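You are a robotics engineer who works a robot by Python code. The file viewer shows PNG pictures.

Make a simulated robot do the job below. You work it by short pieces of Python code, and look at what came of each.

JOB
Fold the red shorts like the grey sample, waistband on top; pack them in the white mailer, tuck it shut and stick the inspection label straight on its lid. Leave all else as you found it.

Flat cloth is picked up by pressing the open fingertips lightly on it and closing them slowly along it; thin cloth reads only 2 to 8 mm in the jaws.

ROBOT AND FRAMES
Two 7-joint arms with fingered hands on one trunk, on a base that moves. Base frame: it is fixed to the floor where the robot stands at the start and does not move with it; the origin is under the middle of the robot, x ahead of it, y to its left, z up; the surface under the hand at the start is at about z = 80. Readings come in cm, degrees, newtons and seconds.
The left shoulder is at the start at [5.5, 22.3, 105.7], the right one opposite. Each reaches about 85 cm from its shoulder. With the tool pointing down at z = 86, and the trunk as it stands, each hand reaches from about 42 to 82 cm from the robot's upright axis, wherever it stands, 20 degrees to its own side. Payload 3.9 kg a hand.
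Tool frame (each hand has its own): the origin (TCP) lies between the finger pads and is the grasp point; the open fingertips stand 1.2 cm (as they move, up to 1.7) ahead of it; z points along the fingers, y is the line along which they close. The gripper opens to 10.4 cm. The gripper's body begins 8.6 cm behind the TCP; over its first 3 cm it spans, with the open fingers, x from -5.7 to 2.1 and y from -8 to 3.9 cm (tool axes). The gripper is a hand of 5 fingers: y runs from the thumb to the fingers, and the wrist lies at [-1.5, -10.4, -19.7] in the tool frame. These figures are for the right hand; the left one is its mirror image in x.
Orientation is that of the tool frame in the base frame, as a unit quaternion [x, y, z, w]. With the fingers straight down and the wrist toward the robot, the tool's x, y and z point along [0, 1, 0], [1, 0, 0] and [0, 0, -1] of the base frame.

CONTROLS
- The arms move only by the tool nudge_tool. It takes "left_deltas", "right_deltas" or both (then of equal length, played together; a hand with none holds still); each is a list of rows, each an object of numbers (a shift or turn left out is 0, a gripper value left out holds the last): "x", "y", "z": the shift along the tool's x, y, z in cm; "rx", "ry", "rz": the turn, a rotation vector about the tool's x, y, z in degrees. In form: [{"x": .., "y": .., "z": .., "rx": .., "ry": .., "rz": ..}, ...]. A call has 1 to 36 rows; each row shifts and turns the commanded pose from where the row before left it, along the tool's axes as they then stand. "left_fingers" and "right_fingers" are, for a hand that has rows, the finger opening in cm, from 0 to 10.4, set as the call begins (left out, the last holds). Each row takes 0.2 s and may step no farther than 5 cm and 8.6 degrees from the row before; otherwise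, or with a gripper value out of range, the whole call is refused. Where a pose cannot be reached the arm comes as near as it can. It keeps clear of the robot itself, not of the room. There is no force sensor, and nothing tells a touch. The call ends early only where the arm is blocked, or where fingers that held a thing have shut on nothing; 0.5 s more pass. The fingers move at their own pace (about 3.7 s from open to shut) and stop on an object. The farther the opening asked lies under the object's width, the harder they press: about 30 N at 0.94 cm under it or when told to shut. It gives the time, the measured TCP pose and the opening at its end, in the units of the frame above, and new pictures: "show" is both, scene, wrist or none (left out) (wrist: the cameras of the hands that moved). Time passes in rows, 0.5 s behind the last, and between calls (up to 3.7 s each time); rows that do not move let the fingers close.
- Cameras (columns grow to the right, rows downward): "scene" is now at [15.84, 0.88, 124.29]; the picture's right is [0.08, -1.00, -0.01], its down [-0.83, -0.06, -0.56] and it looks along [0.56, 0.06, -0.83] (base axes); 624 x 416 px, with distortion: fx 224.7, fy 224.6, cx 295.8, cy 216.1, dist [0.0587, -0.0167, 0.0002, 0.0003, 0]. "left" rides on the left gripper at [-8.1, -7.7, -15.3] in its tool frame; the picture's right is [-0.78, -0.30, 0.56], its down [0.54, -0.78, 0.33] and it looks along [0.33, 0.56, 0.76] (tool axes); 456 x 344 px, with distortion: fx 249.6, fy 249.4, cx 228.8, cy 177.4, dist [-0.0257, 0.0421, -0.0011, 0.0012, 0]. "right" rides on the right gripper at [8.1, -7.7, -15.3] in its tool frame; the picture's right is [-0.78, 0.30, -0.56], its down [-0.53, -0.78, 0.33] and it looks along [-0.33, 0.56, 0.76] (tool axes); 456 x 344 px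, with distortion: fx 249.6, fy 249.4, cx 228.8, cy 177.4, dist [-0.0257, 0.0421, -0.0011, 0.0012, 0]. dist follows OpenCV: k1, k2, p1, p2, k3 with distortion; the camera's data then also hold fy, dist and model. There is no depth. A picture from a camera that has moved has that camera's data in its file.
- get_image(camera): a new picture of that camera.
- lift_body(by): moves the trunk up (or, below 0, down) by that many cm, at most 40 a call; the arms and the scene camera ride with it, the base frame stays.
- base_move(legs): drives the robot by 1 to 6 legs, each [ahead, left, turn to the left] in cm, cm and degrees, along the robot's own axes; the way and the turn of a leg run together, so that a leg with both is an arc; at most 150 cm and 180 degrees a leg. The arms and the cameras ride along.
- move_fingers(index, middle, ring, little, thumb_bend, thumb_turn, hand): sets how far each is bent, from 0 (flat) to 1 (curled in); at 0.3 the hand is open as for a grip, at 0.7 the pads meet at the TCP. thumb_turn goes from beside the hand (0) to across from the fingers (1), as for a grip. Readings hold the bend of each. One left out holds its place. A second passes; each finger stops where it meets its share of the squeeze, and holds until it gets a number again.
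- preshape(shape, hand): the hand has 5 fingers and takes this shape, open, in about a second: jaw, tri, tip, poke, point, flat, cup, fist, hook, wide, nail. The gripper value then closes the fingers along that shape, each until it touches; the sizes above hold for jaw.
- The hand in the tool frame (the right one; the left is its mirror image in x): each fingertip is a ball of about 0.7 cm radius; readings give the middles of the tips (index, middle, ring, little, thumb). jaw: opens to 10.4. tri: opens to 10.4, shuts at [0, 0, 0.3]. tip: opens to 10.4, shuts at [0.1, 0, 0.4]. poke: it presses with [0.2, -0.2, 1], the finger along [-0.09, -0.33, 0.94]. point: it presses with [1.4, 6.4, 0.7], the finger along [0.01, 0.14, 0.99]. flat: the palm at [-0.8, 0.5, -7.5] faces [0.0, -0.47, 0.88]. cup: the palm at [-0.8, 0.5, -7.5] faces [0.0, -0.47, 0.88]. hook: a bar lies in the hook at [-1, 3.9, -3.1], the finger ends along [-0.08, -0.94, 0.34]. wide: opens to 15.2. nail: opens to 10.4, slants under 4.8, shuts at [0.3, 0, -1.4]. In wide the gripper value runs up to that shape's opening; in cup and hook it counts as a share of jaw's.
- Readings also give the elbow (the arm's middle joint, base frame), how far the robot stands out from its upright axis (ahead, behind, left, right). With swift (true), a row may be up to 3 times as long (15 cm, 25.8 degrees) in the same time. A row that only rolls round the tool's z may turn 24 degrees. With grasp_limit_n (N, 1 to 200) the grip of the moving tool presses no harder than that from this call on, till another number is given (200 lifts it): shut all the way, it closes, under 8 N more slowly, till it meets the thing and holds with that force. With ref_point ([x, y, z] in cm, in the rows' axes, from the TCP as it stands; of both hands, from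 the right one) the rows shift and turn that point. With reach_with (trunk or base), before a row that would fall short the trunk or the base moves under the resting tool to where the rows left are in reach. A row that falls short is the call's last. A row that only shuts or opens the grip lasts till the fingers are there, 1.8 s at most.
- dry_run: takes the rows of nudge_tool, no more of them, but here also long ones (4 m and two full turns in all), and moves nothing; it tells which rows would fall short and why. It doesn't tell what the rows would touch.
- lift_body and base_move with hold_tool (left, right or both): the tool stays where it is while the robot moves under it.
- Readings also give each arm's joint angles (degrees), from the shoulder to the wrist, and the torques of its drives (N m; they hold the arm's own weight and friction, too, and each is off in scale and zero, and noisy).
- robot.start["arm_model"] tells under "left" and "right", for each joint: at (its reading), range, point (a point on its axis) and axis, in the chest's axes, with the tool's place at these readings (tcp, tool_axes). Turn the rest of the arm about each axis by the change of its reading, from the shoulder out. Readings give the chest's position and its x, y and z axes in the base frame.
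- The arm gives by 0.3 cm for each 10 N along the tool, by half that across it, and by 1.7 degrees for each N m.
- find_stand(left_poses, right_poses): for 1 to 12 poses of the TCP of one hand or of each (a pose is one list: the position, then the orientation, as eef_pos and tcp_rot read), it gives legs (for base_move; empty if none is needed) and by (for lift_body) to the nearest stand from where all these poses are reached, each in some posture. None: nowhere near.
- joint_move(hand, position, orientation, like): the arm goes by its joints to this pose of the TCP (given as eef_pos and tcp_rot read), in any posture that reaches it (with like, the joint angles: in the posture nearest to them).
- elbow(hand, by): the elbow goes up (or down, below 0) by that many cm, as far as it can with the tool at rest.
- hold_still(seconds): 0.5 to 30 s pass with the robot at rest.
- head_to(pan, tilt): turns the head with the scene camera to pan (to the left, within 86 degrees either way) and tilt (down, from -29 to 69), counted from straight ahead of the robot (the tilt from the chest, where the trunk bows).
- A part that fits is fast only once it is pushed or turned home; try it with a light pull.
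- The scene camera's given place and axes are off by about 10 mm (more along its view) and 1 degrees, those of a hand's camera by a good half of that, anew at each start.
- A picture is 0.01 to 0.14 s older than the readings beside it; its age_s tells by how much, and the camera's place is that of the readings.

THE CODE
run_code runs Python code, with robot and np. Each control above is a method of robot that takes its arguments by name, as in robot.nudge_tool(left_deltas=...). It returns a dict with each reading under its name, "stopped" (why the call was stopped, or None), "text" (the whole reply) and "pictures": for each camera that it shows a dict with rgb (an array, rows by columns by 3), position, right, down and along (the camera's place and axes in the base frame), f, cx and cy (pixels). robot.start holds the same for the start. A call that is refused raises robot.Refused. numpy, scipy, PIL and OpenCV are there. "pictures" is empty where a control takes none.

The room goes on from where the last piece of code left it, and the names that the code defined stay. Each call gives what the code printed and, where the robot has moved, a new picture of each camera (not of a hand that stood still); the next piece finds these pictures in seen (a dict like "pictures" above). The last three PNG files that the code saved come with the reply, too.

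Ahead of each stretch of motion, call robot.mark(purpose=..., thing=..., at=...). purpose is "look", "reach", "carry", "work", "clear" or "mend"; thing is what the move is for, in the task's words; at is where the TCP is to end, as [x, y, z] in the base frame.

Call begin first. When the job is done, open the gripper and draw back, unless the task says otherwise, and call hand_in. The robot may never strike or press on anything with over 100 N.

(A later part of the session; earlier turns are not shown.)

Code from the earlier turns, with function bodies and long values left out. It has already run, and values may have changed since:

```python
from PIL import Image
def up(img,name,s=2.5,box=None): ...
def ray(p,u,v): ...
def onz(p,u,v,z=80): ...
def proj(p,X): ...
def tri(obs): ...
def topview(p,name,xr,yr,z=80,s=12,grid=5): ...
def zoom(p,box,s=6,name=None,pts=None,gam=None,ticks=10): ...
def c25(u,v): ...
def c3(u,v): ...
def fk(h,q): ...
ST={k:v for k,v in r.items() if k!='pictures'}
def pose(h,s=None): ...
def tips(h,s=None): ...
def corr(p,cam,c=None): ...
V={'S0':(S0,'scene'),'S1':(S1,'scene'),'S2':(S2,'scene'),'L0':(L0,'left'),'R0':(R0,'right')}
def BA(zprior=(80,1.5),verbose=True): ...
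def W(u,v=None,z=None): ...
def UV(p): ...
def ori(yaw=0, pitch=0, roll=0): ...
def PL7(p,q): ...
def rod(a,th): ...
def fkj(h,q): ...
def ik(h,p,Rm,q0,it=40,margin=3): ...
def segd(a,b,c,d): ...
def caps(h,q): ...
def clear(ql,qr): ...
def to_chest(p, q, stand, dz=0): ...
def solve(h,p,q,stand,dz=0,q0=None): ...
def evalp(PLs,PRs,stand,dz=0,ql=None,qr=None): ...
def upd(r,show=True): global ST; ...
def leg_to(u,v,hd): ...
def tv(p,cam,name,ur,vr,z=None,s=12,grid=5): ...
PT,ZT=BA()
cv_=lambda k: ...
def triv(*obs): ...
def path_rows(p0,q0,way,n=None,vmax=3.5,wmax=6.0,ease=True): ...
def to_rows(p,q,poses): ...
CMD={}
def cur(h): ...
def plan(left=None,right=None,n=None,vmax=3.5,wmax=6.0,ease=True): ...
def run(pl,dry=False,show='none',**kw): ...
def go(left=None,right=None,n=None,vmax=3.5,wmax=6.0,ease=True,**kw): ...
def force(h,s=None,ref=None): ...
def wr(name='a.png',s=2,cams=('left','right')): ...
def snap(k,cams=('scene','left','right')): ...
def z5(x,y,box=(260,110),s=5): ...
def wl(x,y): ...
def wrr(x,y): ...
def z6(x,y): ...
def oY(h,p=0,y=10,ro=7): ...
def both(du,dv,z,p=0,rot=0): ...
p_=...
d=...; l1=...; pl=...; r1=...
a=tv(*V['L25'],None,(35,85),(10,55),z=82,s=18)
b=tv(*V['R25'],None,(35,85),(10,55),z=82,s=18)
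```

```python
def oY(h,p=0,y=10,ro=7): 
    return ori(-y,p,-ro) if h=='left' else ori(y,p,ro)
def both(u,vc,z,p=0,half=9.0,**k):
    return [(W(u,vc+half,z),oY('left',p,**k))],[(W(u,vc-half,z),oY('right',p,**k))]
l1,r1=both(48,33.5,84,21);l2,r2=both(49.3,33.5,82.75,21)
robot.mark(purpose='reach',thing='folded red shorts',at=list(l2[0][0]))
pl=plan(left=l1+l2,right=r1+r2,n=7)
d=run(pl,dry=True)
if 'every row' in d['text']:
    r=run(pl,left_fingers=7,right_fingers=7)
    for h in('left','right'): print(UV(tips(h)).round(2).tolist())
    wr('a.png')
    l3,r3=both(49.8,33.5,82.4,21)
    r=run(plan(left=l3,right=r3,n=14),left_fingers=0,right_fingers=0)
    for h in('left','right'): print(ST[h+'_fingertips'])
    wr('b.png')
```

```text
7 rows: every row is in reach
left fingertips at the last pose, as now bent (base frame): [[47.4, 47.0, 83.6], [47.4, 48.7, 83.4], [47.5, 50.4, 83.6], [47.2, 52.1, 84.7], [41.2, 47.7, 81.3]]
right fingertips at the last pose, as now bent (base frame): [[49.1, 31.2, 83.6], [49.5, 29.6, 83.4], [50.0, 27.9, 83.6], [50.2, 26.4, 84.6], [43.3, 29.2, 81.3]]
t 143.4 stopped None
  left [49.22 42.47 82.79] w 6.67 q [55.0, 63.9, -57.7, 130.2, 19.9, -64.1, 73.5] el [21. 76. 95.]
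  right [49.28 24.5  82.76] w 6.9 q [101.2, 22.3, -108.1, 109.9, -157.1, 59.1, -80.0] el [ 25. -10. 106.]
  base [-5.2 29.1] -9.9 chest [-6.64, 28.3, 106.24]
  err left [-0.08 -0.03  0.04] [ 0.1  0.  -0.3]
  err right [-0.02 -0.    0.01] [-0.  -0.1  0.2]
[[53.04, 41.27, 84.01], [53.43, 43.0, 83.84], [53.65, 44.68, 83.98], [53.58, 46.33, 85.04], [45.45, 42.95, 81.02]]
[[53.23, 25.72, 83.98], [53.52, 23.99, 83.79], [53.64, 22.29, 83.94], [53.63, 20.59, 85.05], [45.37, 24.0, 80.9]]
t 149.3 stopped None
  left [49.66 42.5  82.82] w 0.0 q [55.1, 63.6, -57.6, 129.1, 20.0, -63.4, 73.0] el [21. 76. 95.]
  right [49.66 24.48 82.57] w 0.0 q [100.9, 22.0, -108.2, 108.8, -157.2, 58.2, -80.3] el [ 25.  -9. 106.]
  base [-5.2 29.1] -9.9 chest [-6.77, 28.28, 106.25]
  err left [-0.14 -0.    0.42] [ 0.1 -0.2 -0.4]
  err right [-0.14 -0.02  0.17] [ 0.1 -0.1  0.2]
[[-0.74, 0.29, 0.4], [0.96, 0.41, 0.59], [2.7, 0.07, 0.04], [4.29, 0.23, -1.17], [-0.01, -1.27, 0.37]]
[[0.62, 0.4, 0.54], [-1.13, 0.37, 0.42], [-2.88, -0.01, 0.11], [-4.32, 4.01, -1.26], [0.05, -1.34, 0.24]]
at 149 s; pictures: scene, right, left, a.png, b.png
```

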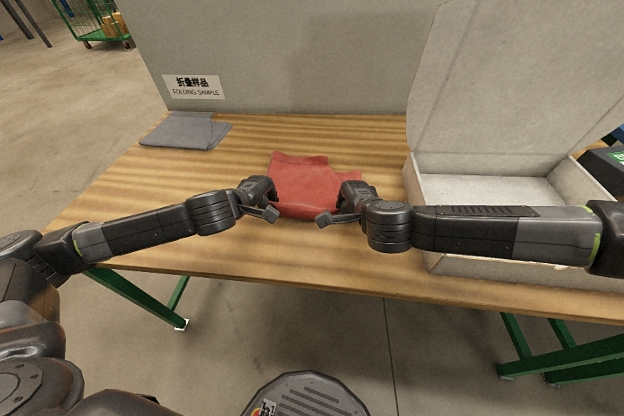

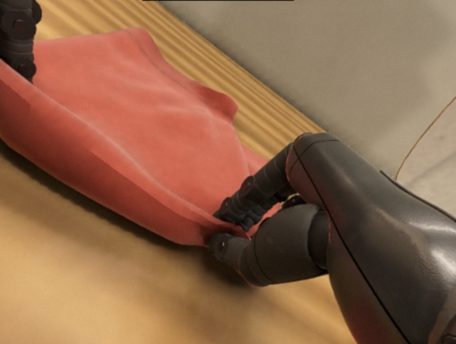

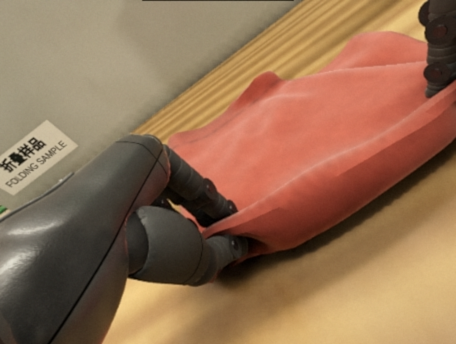

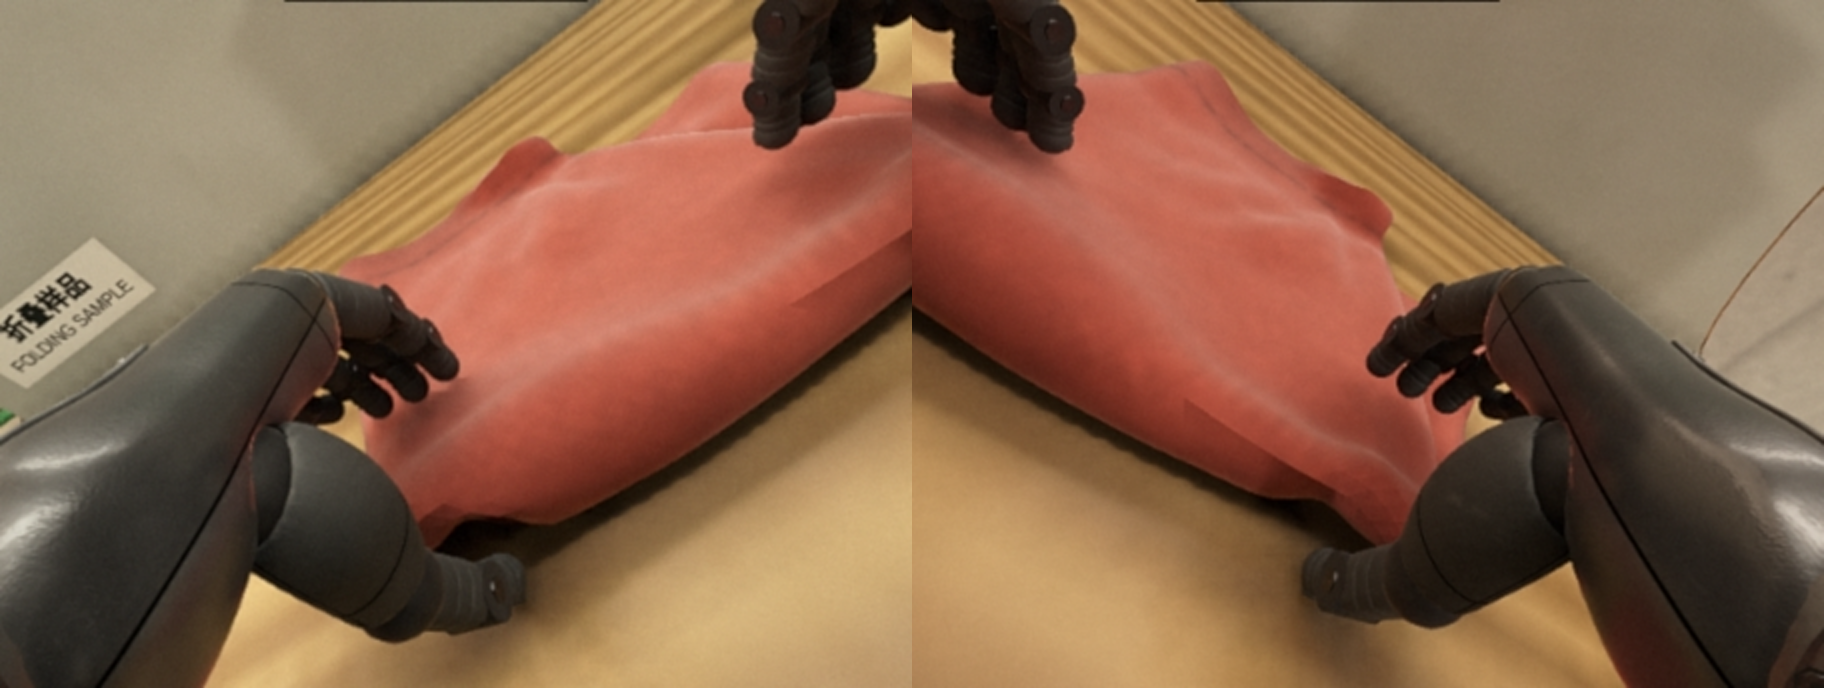

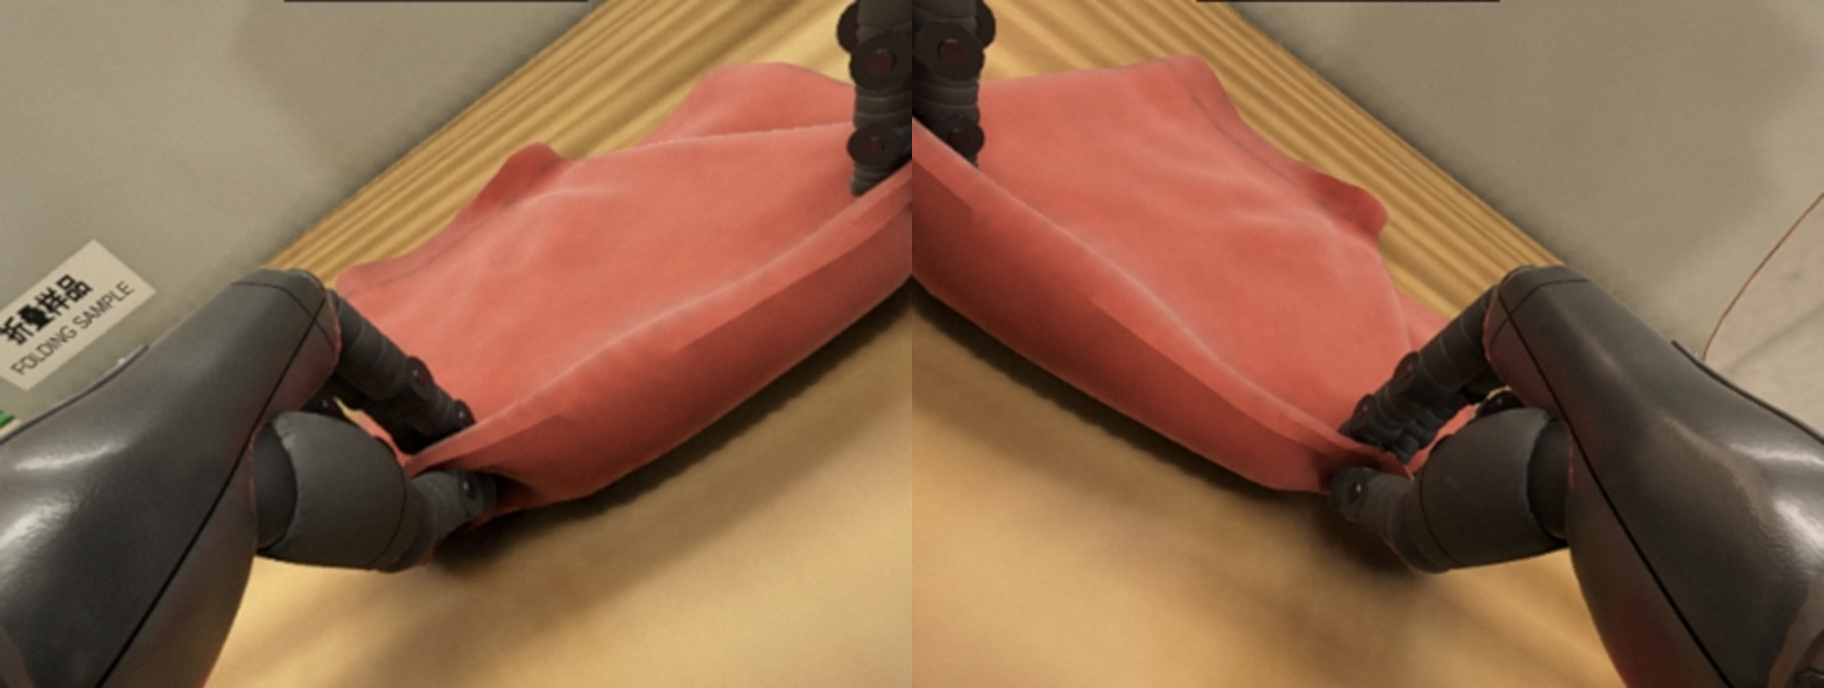

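```python
Lw=[];Rw=[]
for a in ((51,33.5,87,21),(58,33.5,101,23),(57,31,115.5,25)):
    l,r_=both(*a);Lw+=l;Rw+=r_
pl=plan(left=Lw,right=Rw,n=18)
d=run(pl,dry=True)
if 'every row' in d['text']:
    robot.mark(purpose='carry',thing='folded red shorts',at=list(W(43,-3.4,85)))
    r=run(pl)
    snap(26);zoom(V['S26'][0],(190,20,430,240),5,'a.png',gam=1);wr('b.png')
```

```text
18 rows: every row is in reach
left fingertips at the last pose, as now bent (base frame): [[52.4, 45.3, 115.4], [52.7, 47.0, 115.1], [52.4, 48.7, 115.2], [52.0, 50.5, 116.2], [51.1, 46.0, 114.7]]
right fingertips at the last pose, as now bent (base frame): [[54.5, 29.0, 115.3], [54.9, 27.3, 115.2], [54.9, 25.6, 115.1], [58.4, 24.7, 117.8], [53.1, 28.0, 114.7]]
t 154.1 stopped None
  left [ 56.82  39.97 115.54] w 0.0 q [101.7, 43.3, -47.5, 102.5, 53.3, -90.0, 48.4] el [ 32.  67. 108.]
  right [ 56.84  21.98 115.58] w 0.0 q [131.0, 19.9, -93.2, 83.0, -106.2, 55.8, -120.1] el [ 21.  -8. 122.]
  base [-5.2 29.1] -9.9 chest [-6.54, 28.27, 106.26]
  err left [-0.18 -0.03  0.04] [-0.1 -0.  -0.1]
  err right [-0.16 -0.02  0.08] [0.  0.2 0.1]
at 155 s; pictures: scene, right, left, a.png, b.png
```

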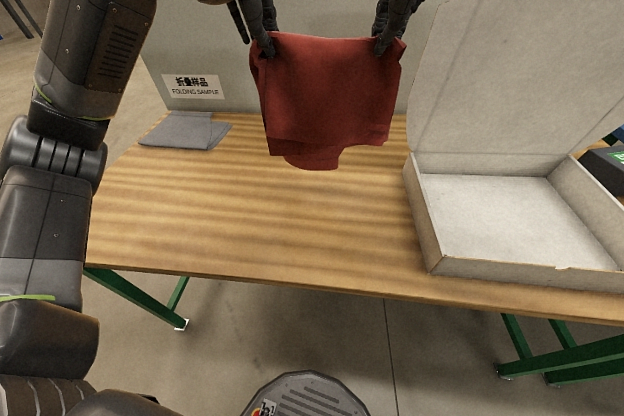

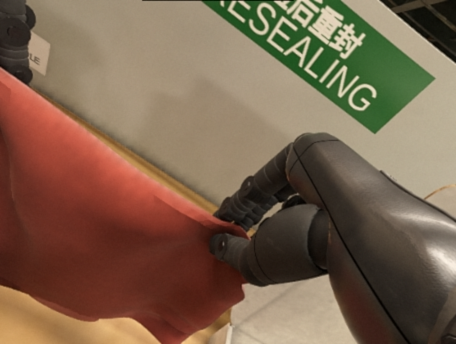

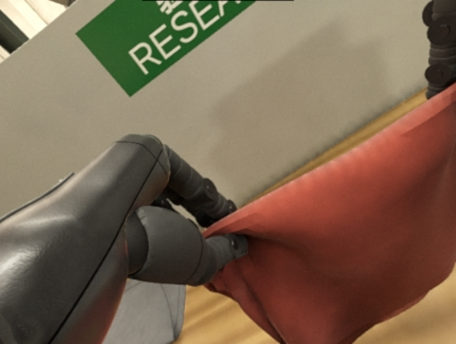

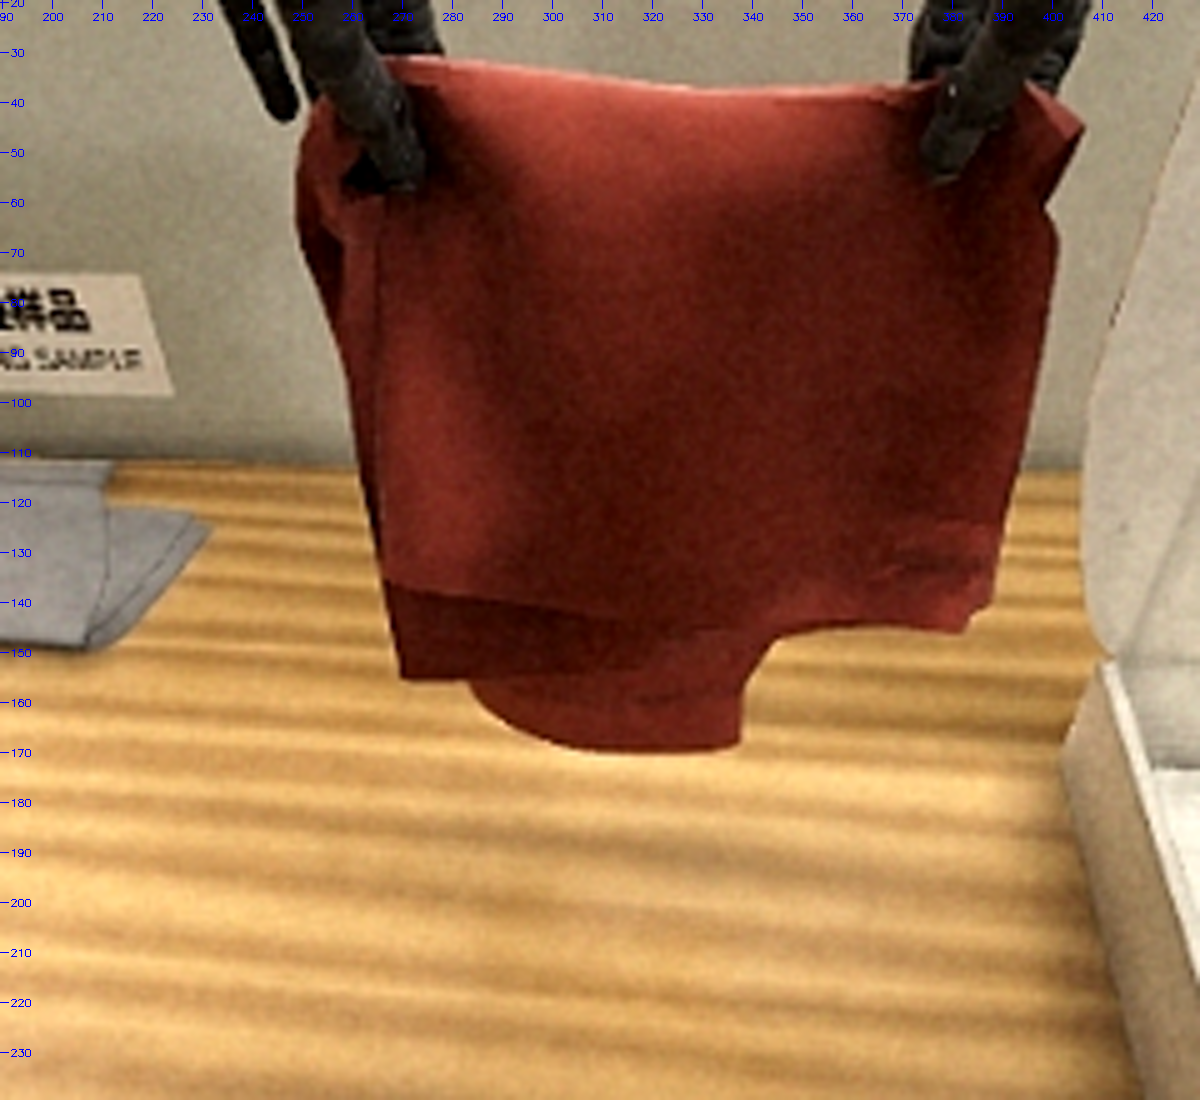

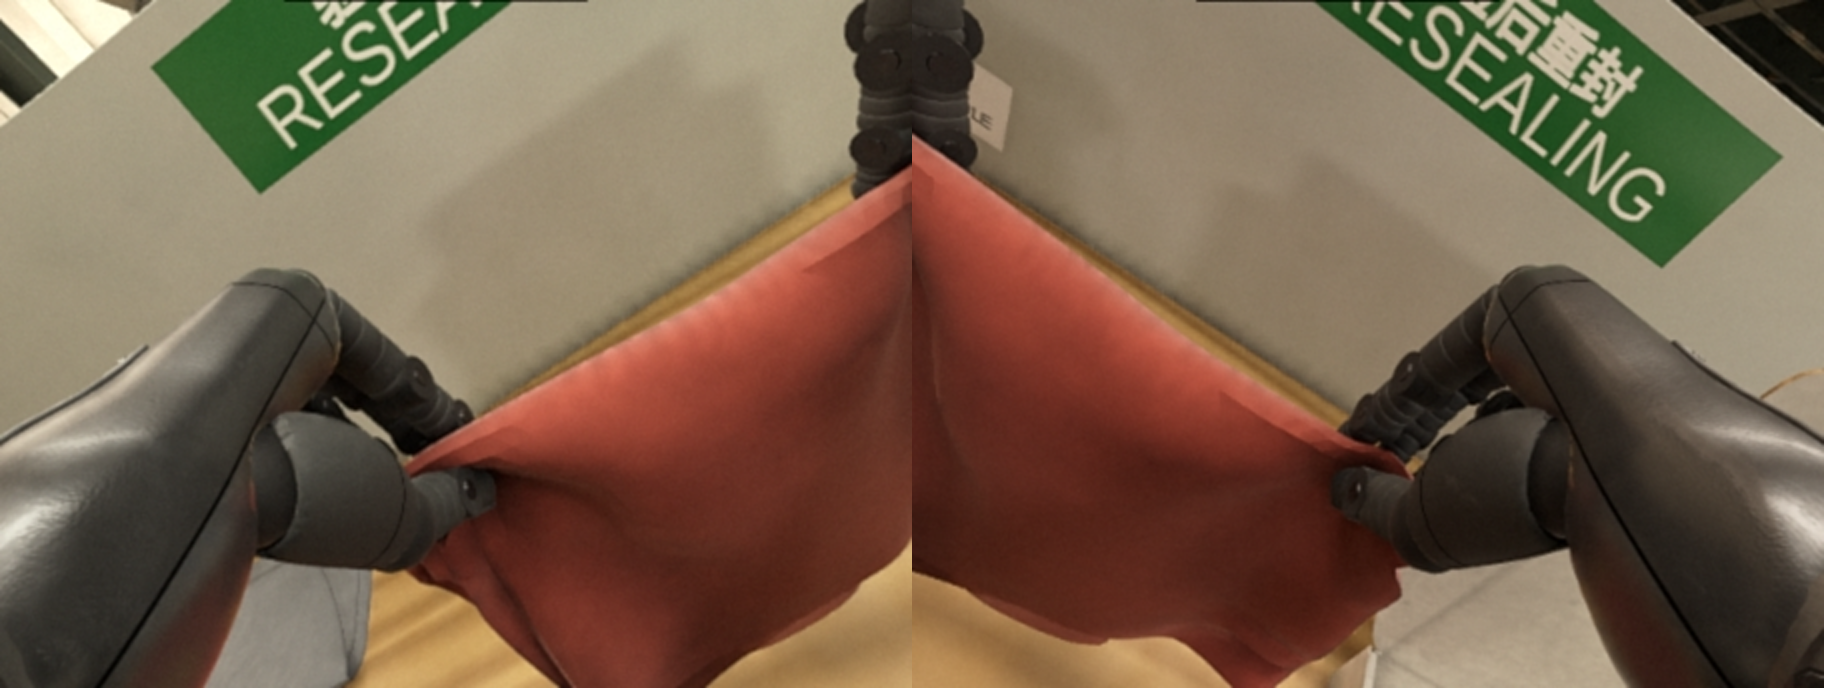

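```python
def onu(k,px,py,u):
    o,d=ray(cv_(k),px,py);o=UV(o);d=UV(d);return (o+d*(u-o[0])/d[0]).round(1)
print(onu('S26',320,170,56),onu('S26',320,170,60),onu('S26',270,155,55))
lg=leg_to(-5,-16,0);print(lg)
if onu('S26',320,170,58)[2]>88.3:
    r=upd(robot.base_move(legs=[lg]));CMD.clear()
    snap(27);up(V['S27'][0]['rgb'],'a.png',2.5)
```

```text
[56.  30.6 89.7] [60.  30.8 86.5] [55.  42.8 94.4]
[4.125538146907975, -44.93214033946672, 9.9]
at 155 s; pictures: none, as the robot has not moved
```

```python
r=upd(robot.base_move(legs=[lg]));CMD.clear()
snap(27);up(V['S27'][0]['rgb'],'a.png',2.5)
```

```text
t 158.5 stopped None
  left [ 54.6    6.76 115.57] w 0.0 q [101.8, 43.3, -47.5, 102.5, 53.3, -90.1, 48.3] el [ 26.  29. 108.]
  right [ 57.72 -10.94 115.57] w 0.0 q [131.0, 19.8, -93.2, 83.0, -106.2, 55.8, -120.1] el [ 28. -46. 122.]
  base [ -4.8 -14.6] 0.0 chest [-1.08, -14.91, 106.26]
at 159 s; pictures: scene, right, left, a.png
```

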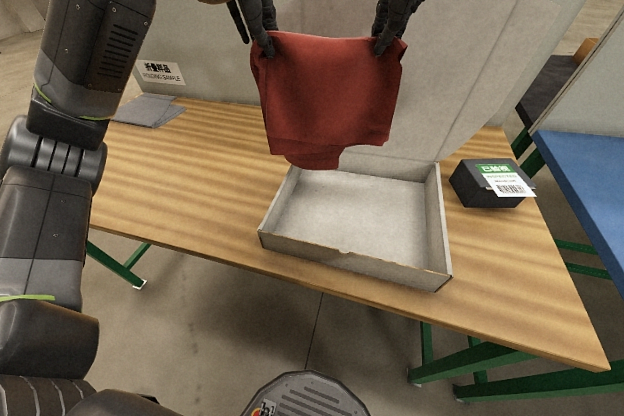

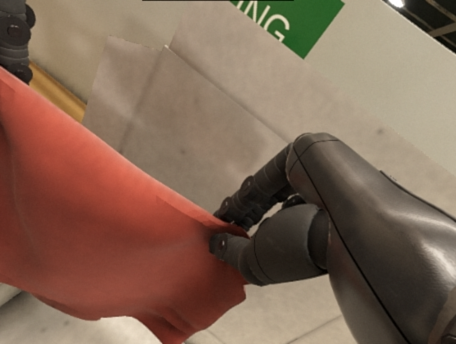

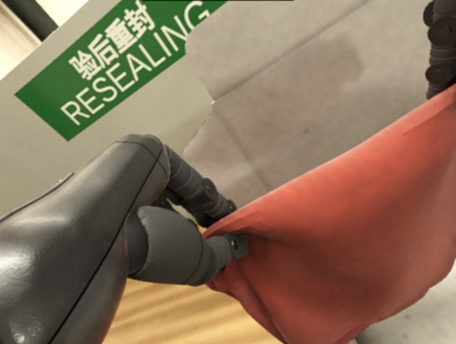

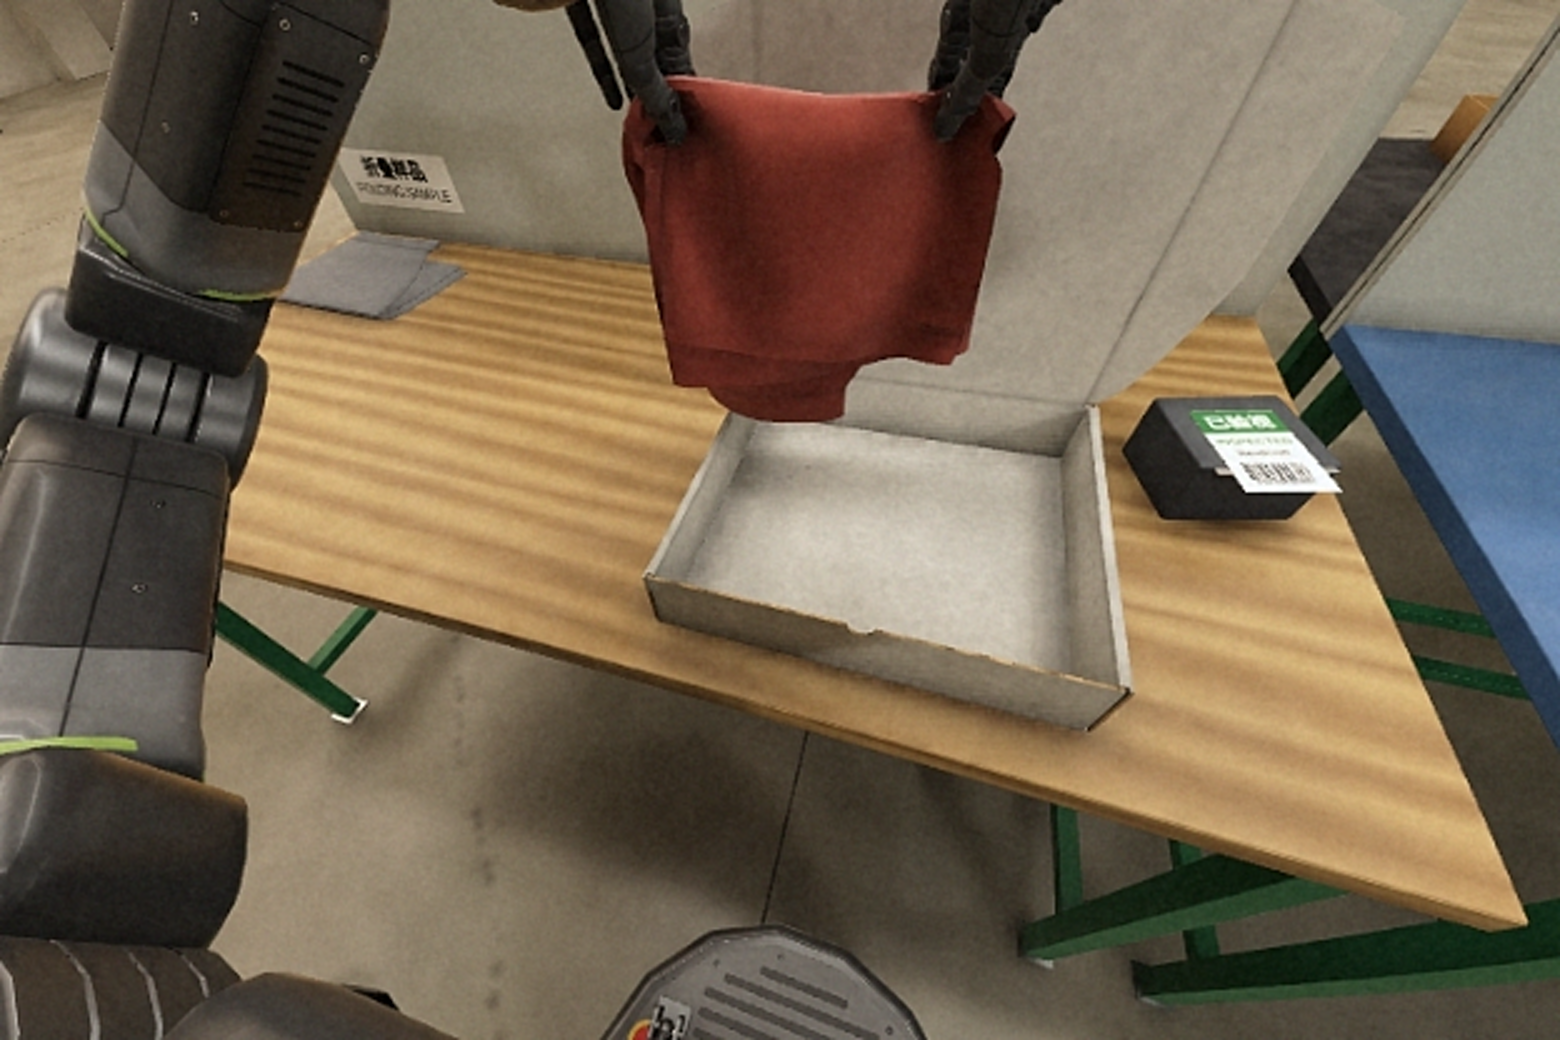

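```python
for n,uv,z in (('hingeR',c25(1093,406),87.5),('floorBR',c25(1063,457),80.5),('frontRtop',c25(1132,691),87.4),('frontRbot',c25(1089,729),80.15),('frontLtop',c25(644,576),87.4),('frontLbot',c25(659,620),80.15)):
    print(n,UV(onz(cv_('S27'),*uv,z)).round(1),UV(PT[n]).round(1))
print('lidL',triv(('S1',(559.5,19.7)),('S2',(235.5,141.5)),('L27',(213.5,101.5)),('R27',(165.5,45))))
print('flapL',triv(('S1',(492,47)),('S13',(441.5,17)),('R27',(110,36))))
print('flapR',triv(('S27',c25(1405,14)),('S25',(621,75))) if 0 else '')
Lw=[];Rw=[]
for a in ((59,-11,115,25),(65,-12.4,112,25),(65,-12.4,108,25),(61.5,-12.4,103.5,22),(52,-12.4,94,17),(42.8,-12.4,85,11)):
    l,r_=both(*a);Lw+=l;Rw+=r_
d=run(plan(left=Lw,right=Rw,n=34),dry=True)
zoom(V['S27'][0],(440,140,560,230),10,'a.png',gam=1);
```

```text
hingeR [ 68.3 -31.1  87.5] [ 68.1 -31.   87.6]
floorBR [ 68.1 -30.7  80.5] [ 68.1 -30.7  80.5]
frontRtop [ 35.1 -31.6  87.4] [ 36.  -32.9  85.6]
frontRbot [ 35.2 -31.6  80.2] [ 35.  -31.6  80.3]
frontLtop [34.9  6.2 87.4] [35.1  6.1 87.2]
frontLbot [35.   6.1 80.2] [35.   6.2 80.4]
lidL (array([ 68.8,   5. , 120.4]), [0.09, 0.08, 0.2, 0.07])
flapL (array([ 68.7,  11.4, 117.3]), [0.17, 0.12, 0.09])
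flapR 
34 rows: every row is in reach
left fingertips at the last pose, as now bent (base frame): [[43.3, 0.5, 84.7], [43.5, 2.1, 84.3], [43.2, 3.9, 84.5], [43.2, 5.6, 85.7], [42.0, 1.2, 84.4]]
right fingertips at the last pose, as now bent (base frame): [[45.3, -15.8, 84.6], [45.8, -17.4, 84.4], [45.8, -19.2, 84.5], [49.8, -19.8, 86.3], [43.8, -16.7, 84.4]]
at 161 s; pictures: scene, a.png
```

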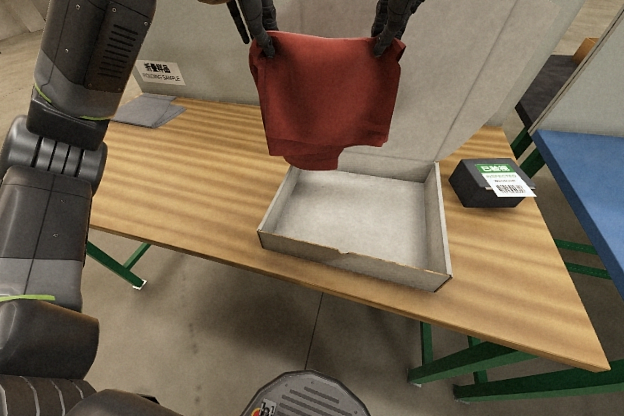

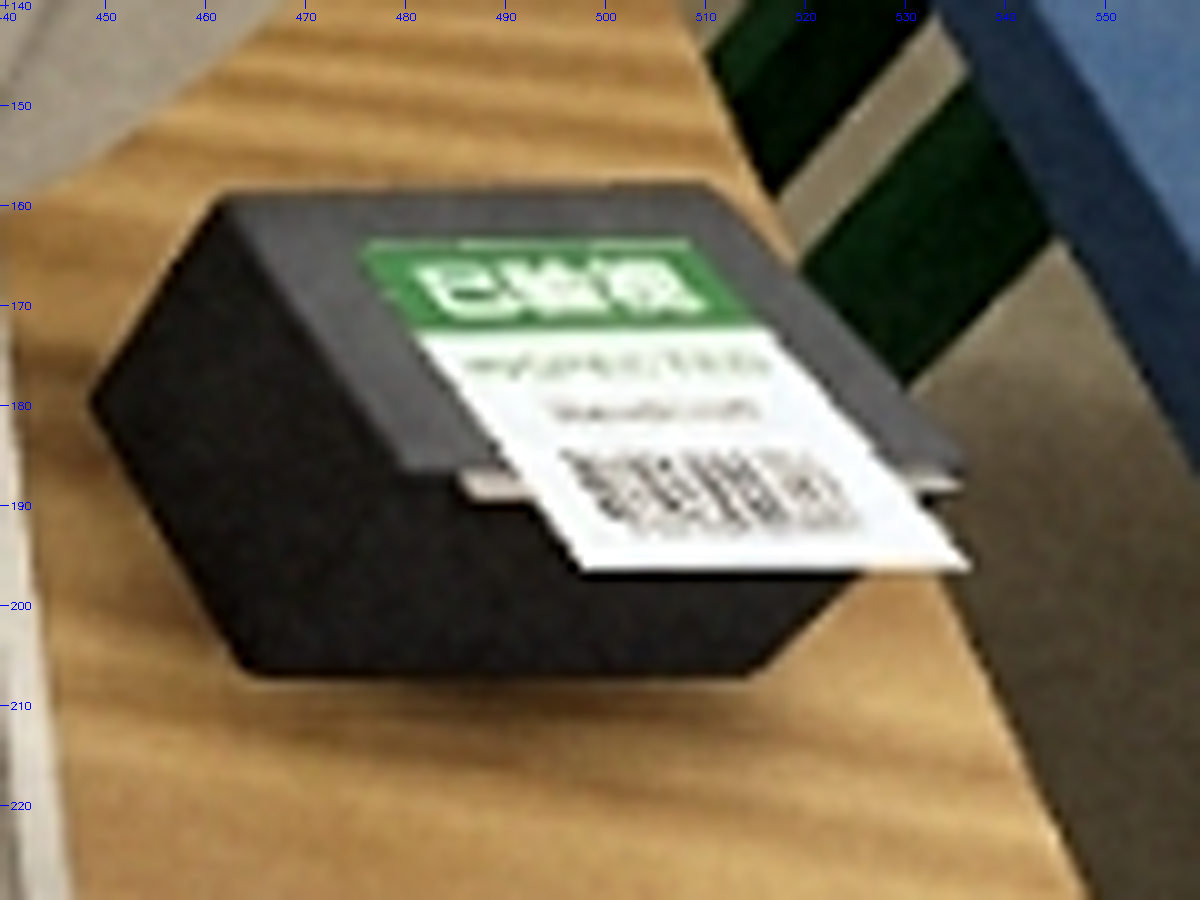

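```python
Lw=[];Rw=[]
for a in ((59,-11.5,115,25),(65,-12.4,112,25),(65.3,-12.4,107.5,25)):
    l,r_=both(*a);Lw+=l;Rw+=r_
r=go(left=Lw,right=Rw,n=13)
snap(28);zoom(V['S28'][0],(250,50,470,300),5,'a.png',gam=0.8);wr('b.png')
```

```text
t 164.3 stopped None
  left [ 65.33  -3.54 107.45] w 0.0 q [94.8, 27.8, -53.7, 83.6, 45.6, -70.9, 40.9] el [ 31.  21. 104.]
  right [ 65.41 -21.56 107.47] w 0.0 q [123.0, 27.9, -99.1, 81.8, -116.8, 50.5, -116.2] el [ 29. -51. 117.]
  base [ -4.8 -14.6] 0.0 chest [-0.93, -15.14, 106.18]
  err left [ 0.03 -0.14 -0.05] [ 0.1 -0.   0.1]
  err right [ 0.11 -0.16 -0.03] [ 0.3  0.1 -0.2]
at 165 s; pictures: scene, right, left, a.png, b.png
```

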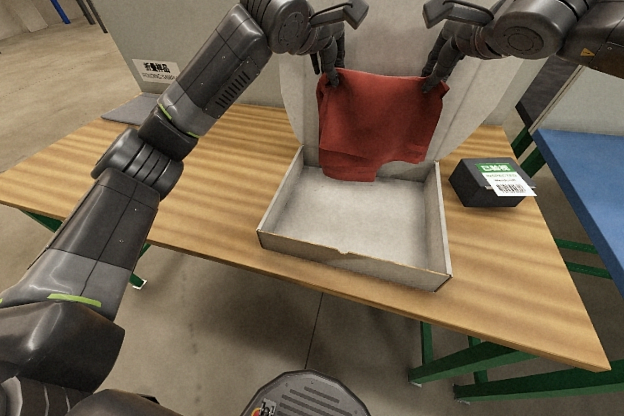

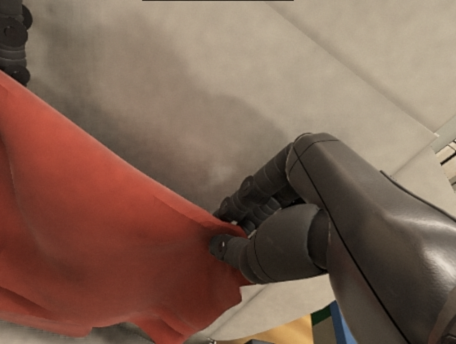

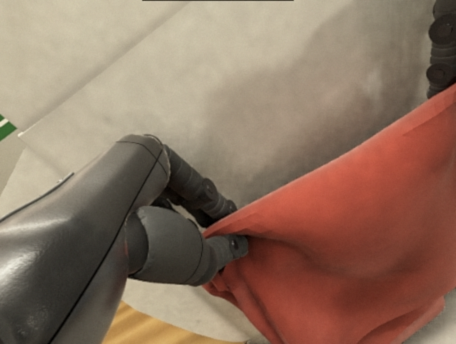

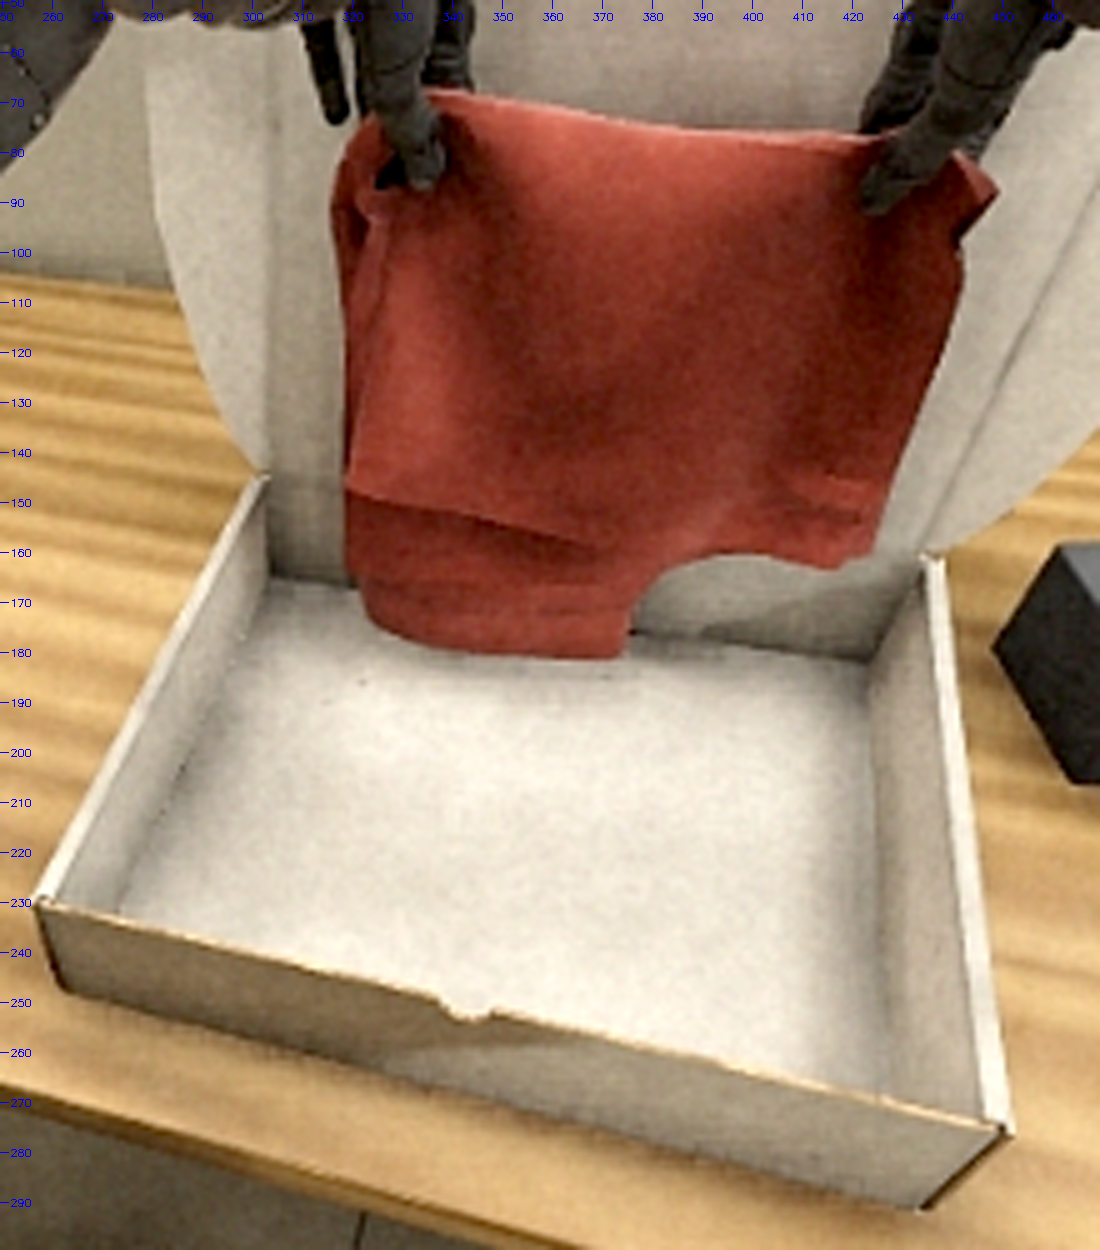

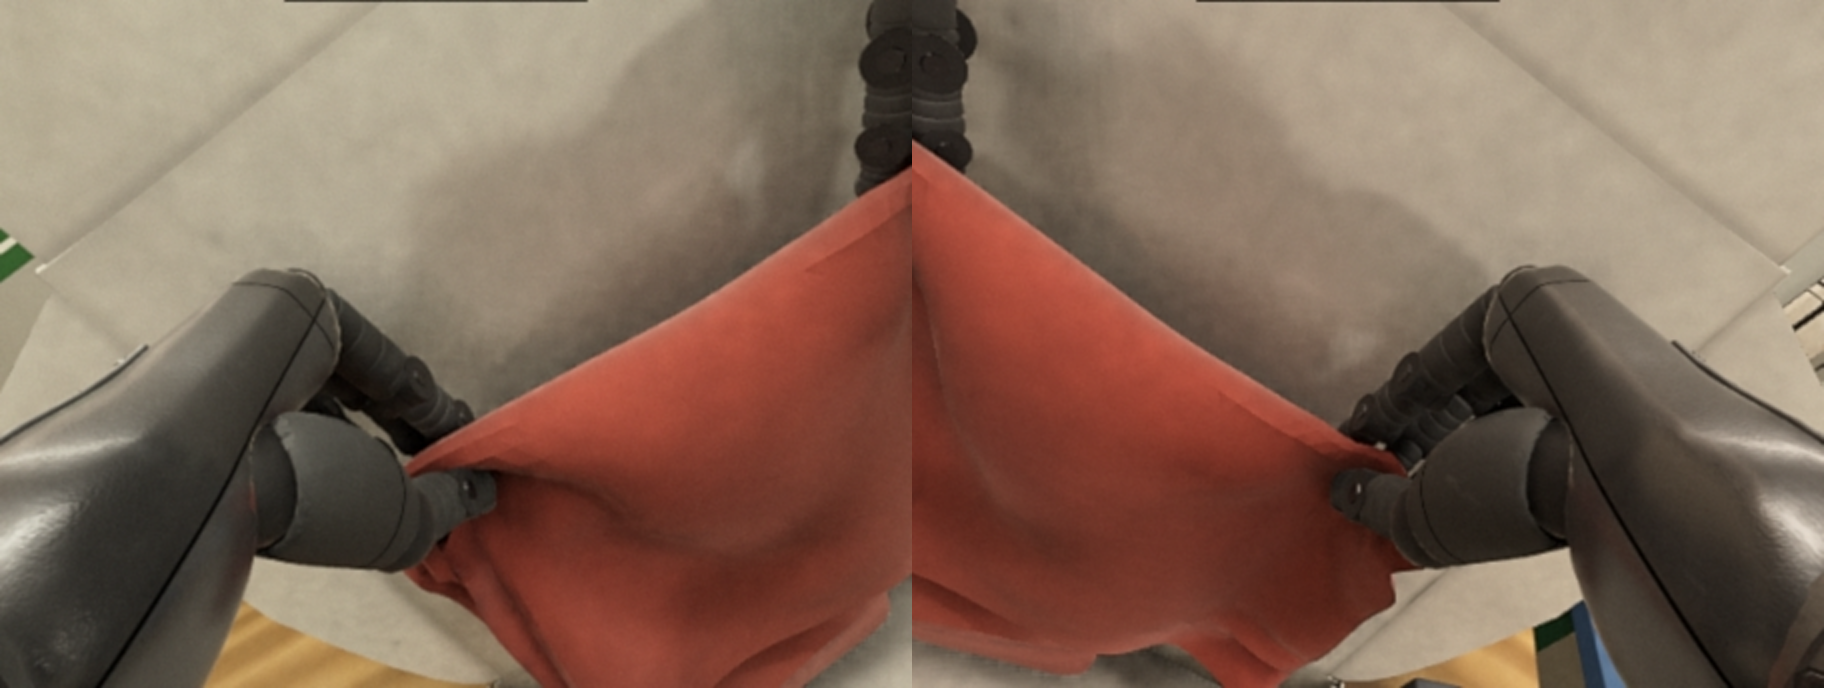

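```python
Lw=[];Rw=[]
for a in ((66.2,-12.4,106.4,27),(64,-12.4,103.4,25),(60.5,-12.4,99.6,22),(52,-12.4,91.8,17),(42.8,-12.4,84.6,11)):
    l,r_=both(*a);Lw+=l;Rw+=r_
pl=plan(left=Lw,right=Rw,n=22)
d=run(pl,dry=True)
if 'every row' in d['text']:
    r=run(pl)
    snap(29);zoom(V['S29'][0],(230,120,480,320),5,'a.png',gam=0.8);wr('b.png')
```

```text
22 rows: every row is in reach
left fingertips at the last pose, as now bent (base frame): [[43.3, 0.5, 84.3], [43.6, 2.2, 83.9], [43.2, 3.9, 84.2], [43.2, 5.7, 85.2], [42.0, 1.2, 83.9]]
right fingertips at the last pose, as now bent (base frame): [[45.3, -15.7, 84.1], [45.8, -17.7, 83.9], [45.8, -19.2, 84.0], [49.9, -19.8, 85.9], [43.9, -16.8, 83.8]]
t 171.1 stopped None
  left [42.81 -3.53 84.69] w 0.0 q [66.3, 47.5, -61.5, 132.1, 34.4, -80.5, 67.1] el [21. 30. 94.]
  right [ 42.92 -21.48  84.44] w 0.0 q [107.7, 39.9, -108.4, 129.9, -144.0, 68.4, -80.6] el [ 27. -57. 109.]
  base [ -4.8 -14.6] 0.0 chest [-1.14, -15.16, 106.3]
  err left [ 0.01 -0.13  0.09] [ 0.1  0.1 -0.1]
  err right [ 0.12 -0.08 -0.16] [ 0.1 -0.2 -0.2]
at 171 s; pictures: scene, right, left, a.png, b.png
```

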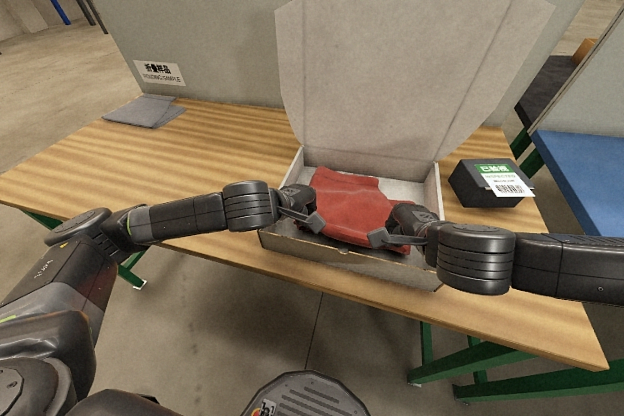

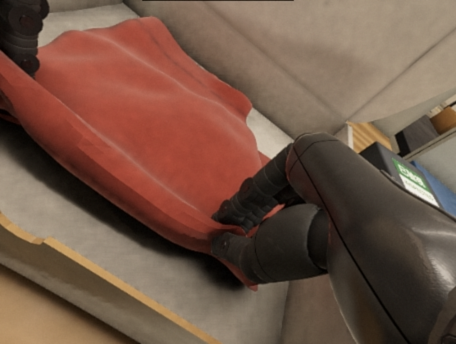

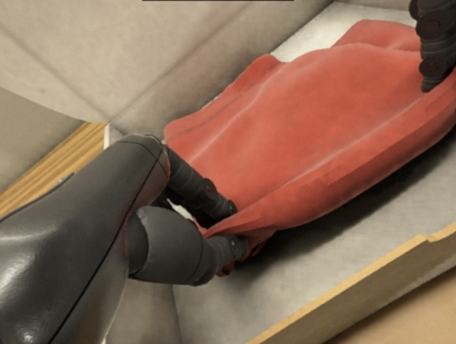

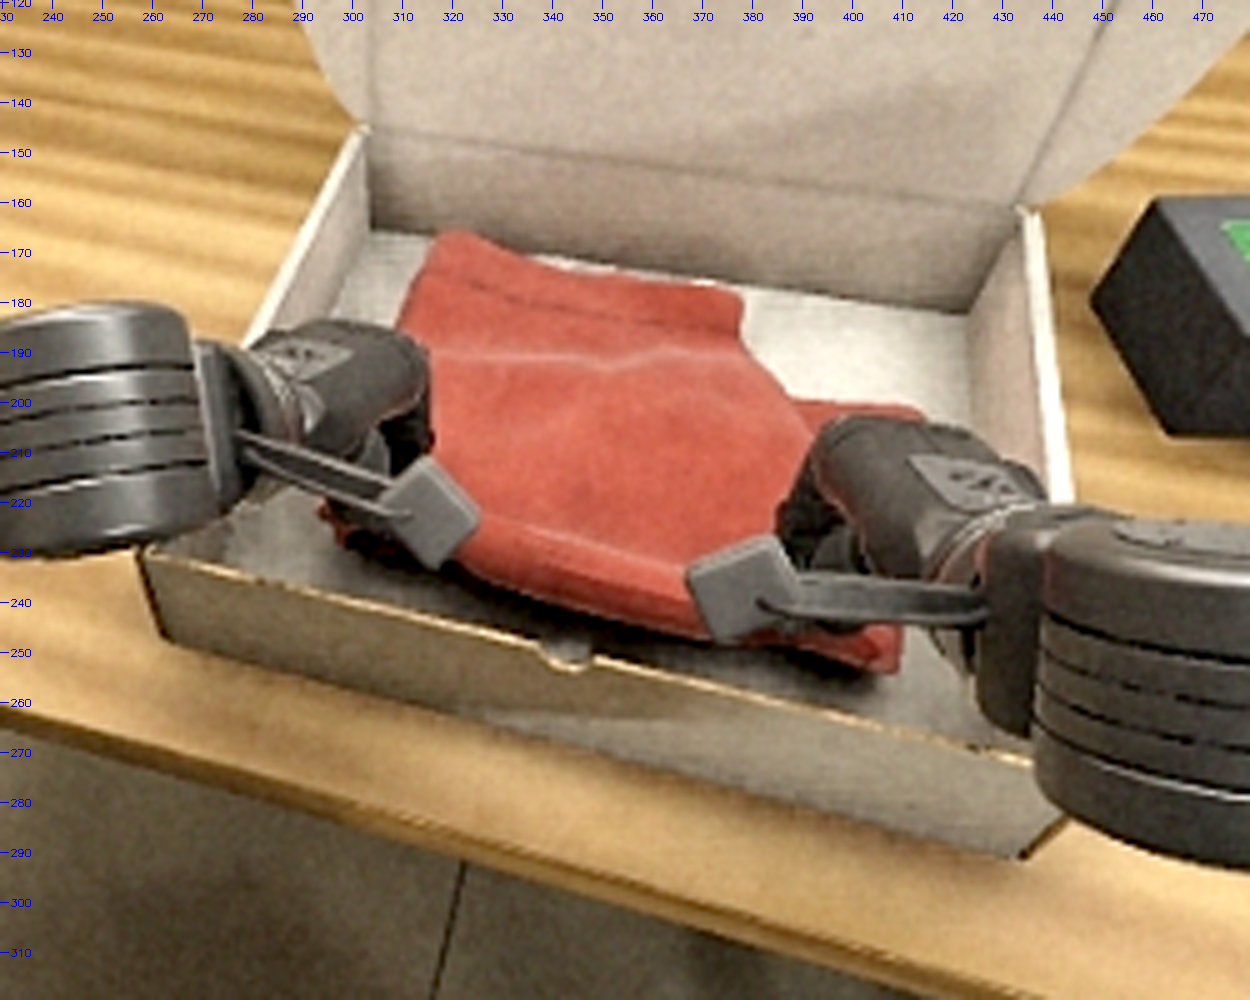

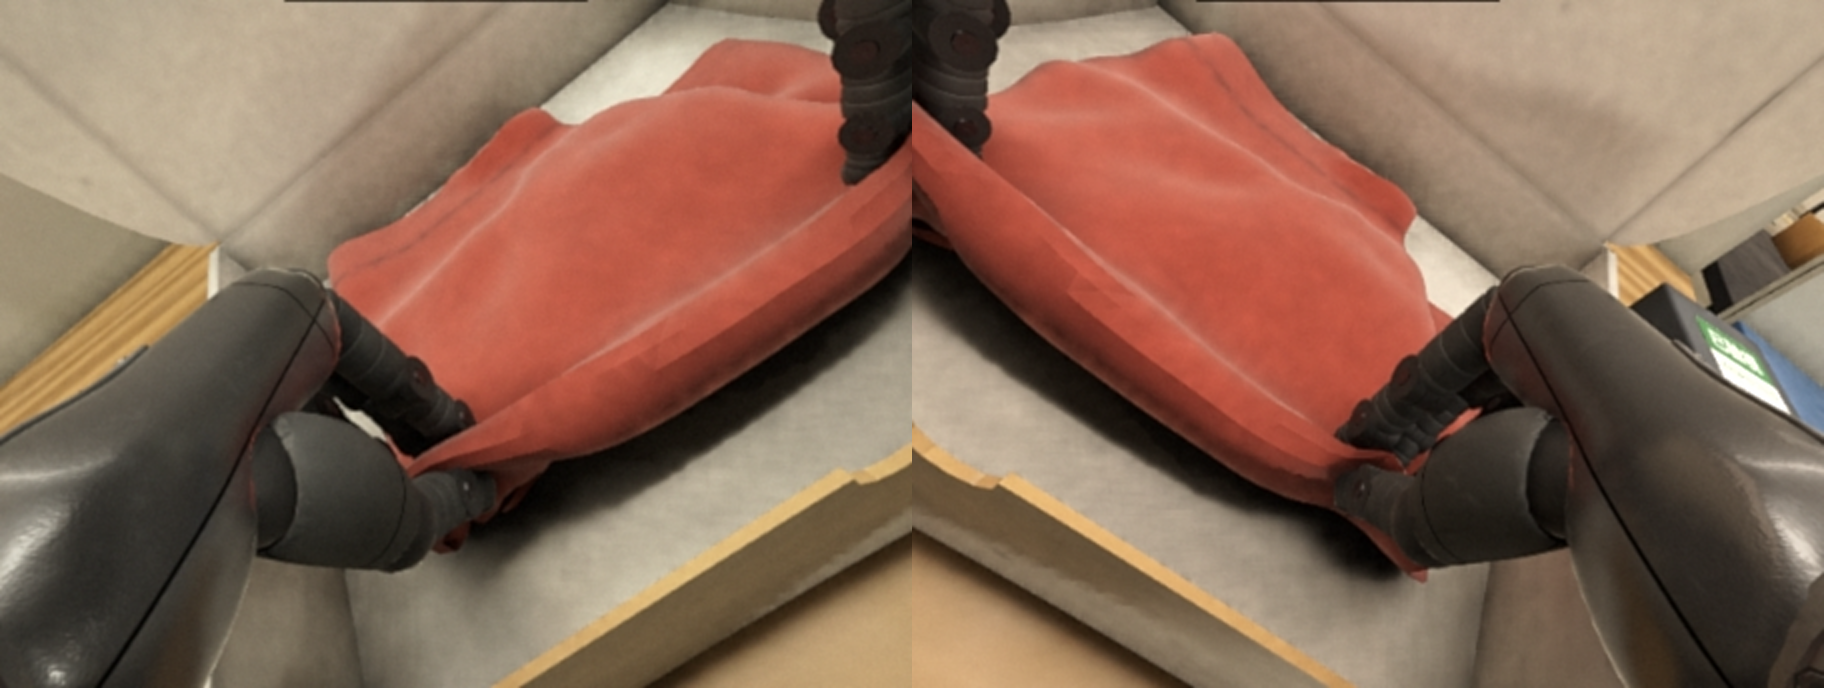

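```python
a=tv(*V['S29'],None,(30,75),(-35,10),z=82,s=18);b=tv(*V['L29'],None,(30,75),(-35,10),z=82,s=18)
Image.fromarray(np.hstack([a,b])).save('a.png')
print('hump R',triv(('L29',wl(705,87)),('S29',z5(762,385,(230,120),5))))
print('hem',triv(('L29',wl(728,41)),('S29',z5(912,408,(230,120),5))))
print('waist',triv(('L29',wl(540,109)),('S29',z5(738,293,(230,120),5)),('R29',wrr(1412,210))))
print('hump mid',triv(('L29',wl(497,205)),('R29',wrr(1255,165))))
```

```text
hump R (array([ 49.7, -19.1,  87.7]), [1.48, 1.48])
hem (array([ 58.1, -27.3,  81.6]), [0.23, 0.23])
waist (array([ 64.3, -17.9,  82.4]), [0.26, 0.3, 0.11])
hump mid (array([ 51.3, -10.8,  86.3]), [0.32, 0.32])
at 171 s; pictures: a.png
```

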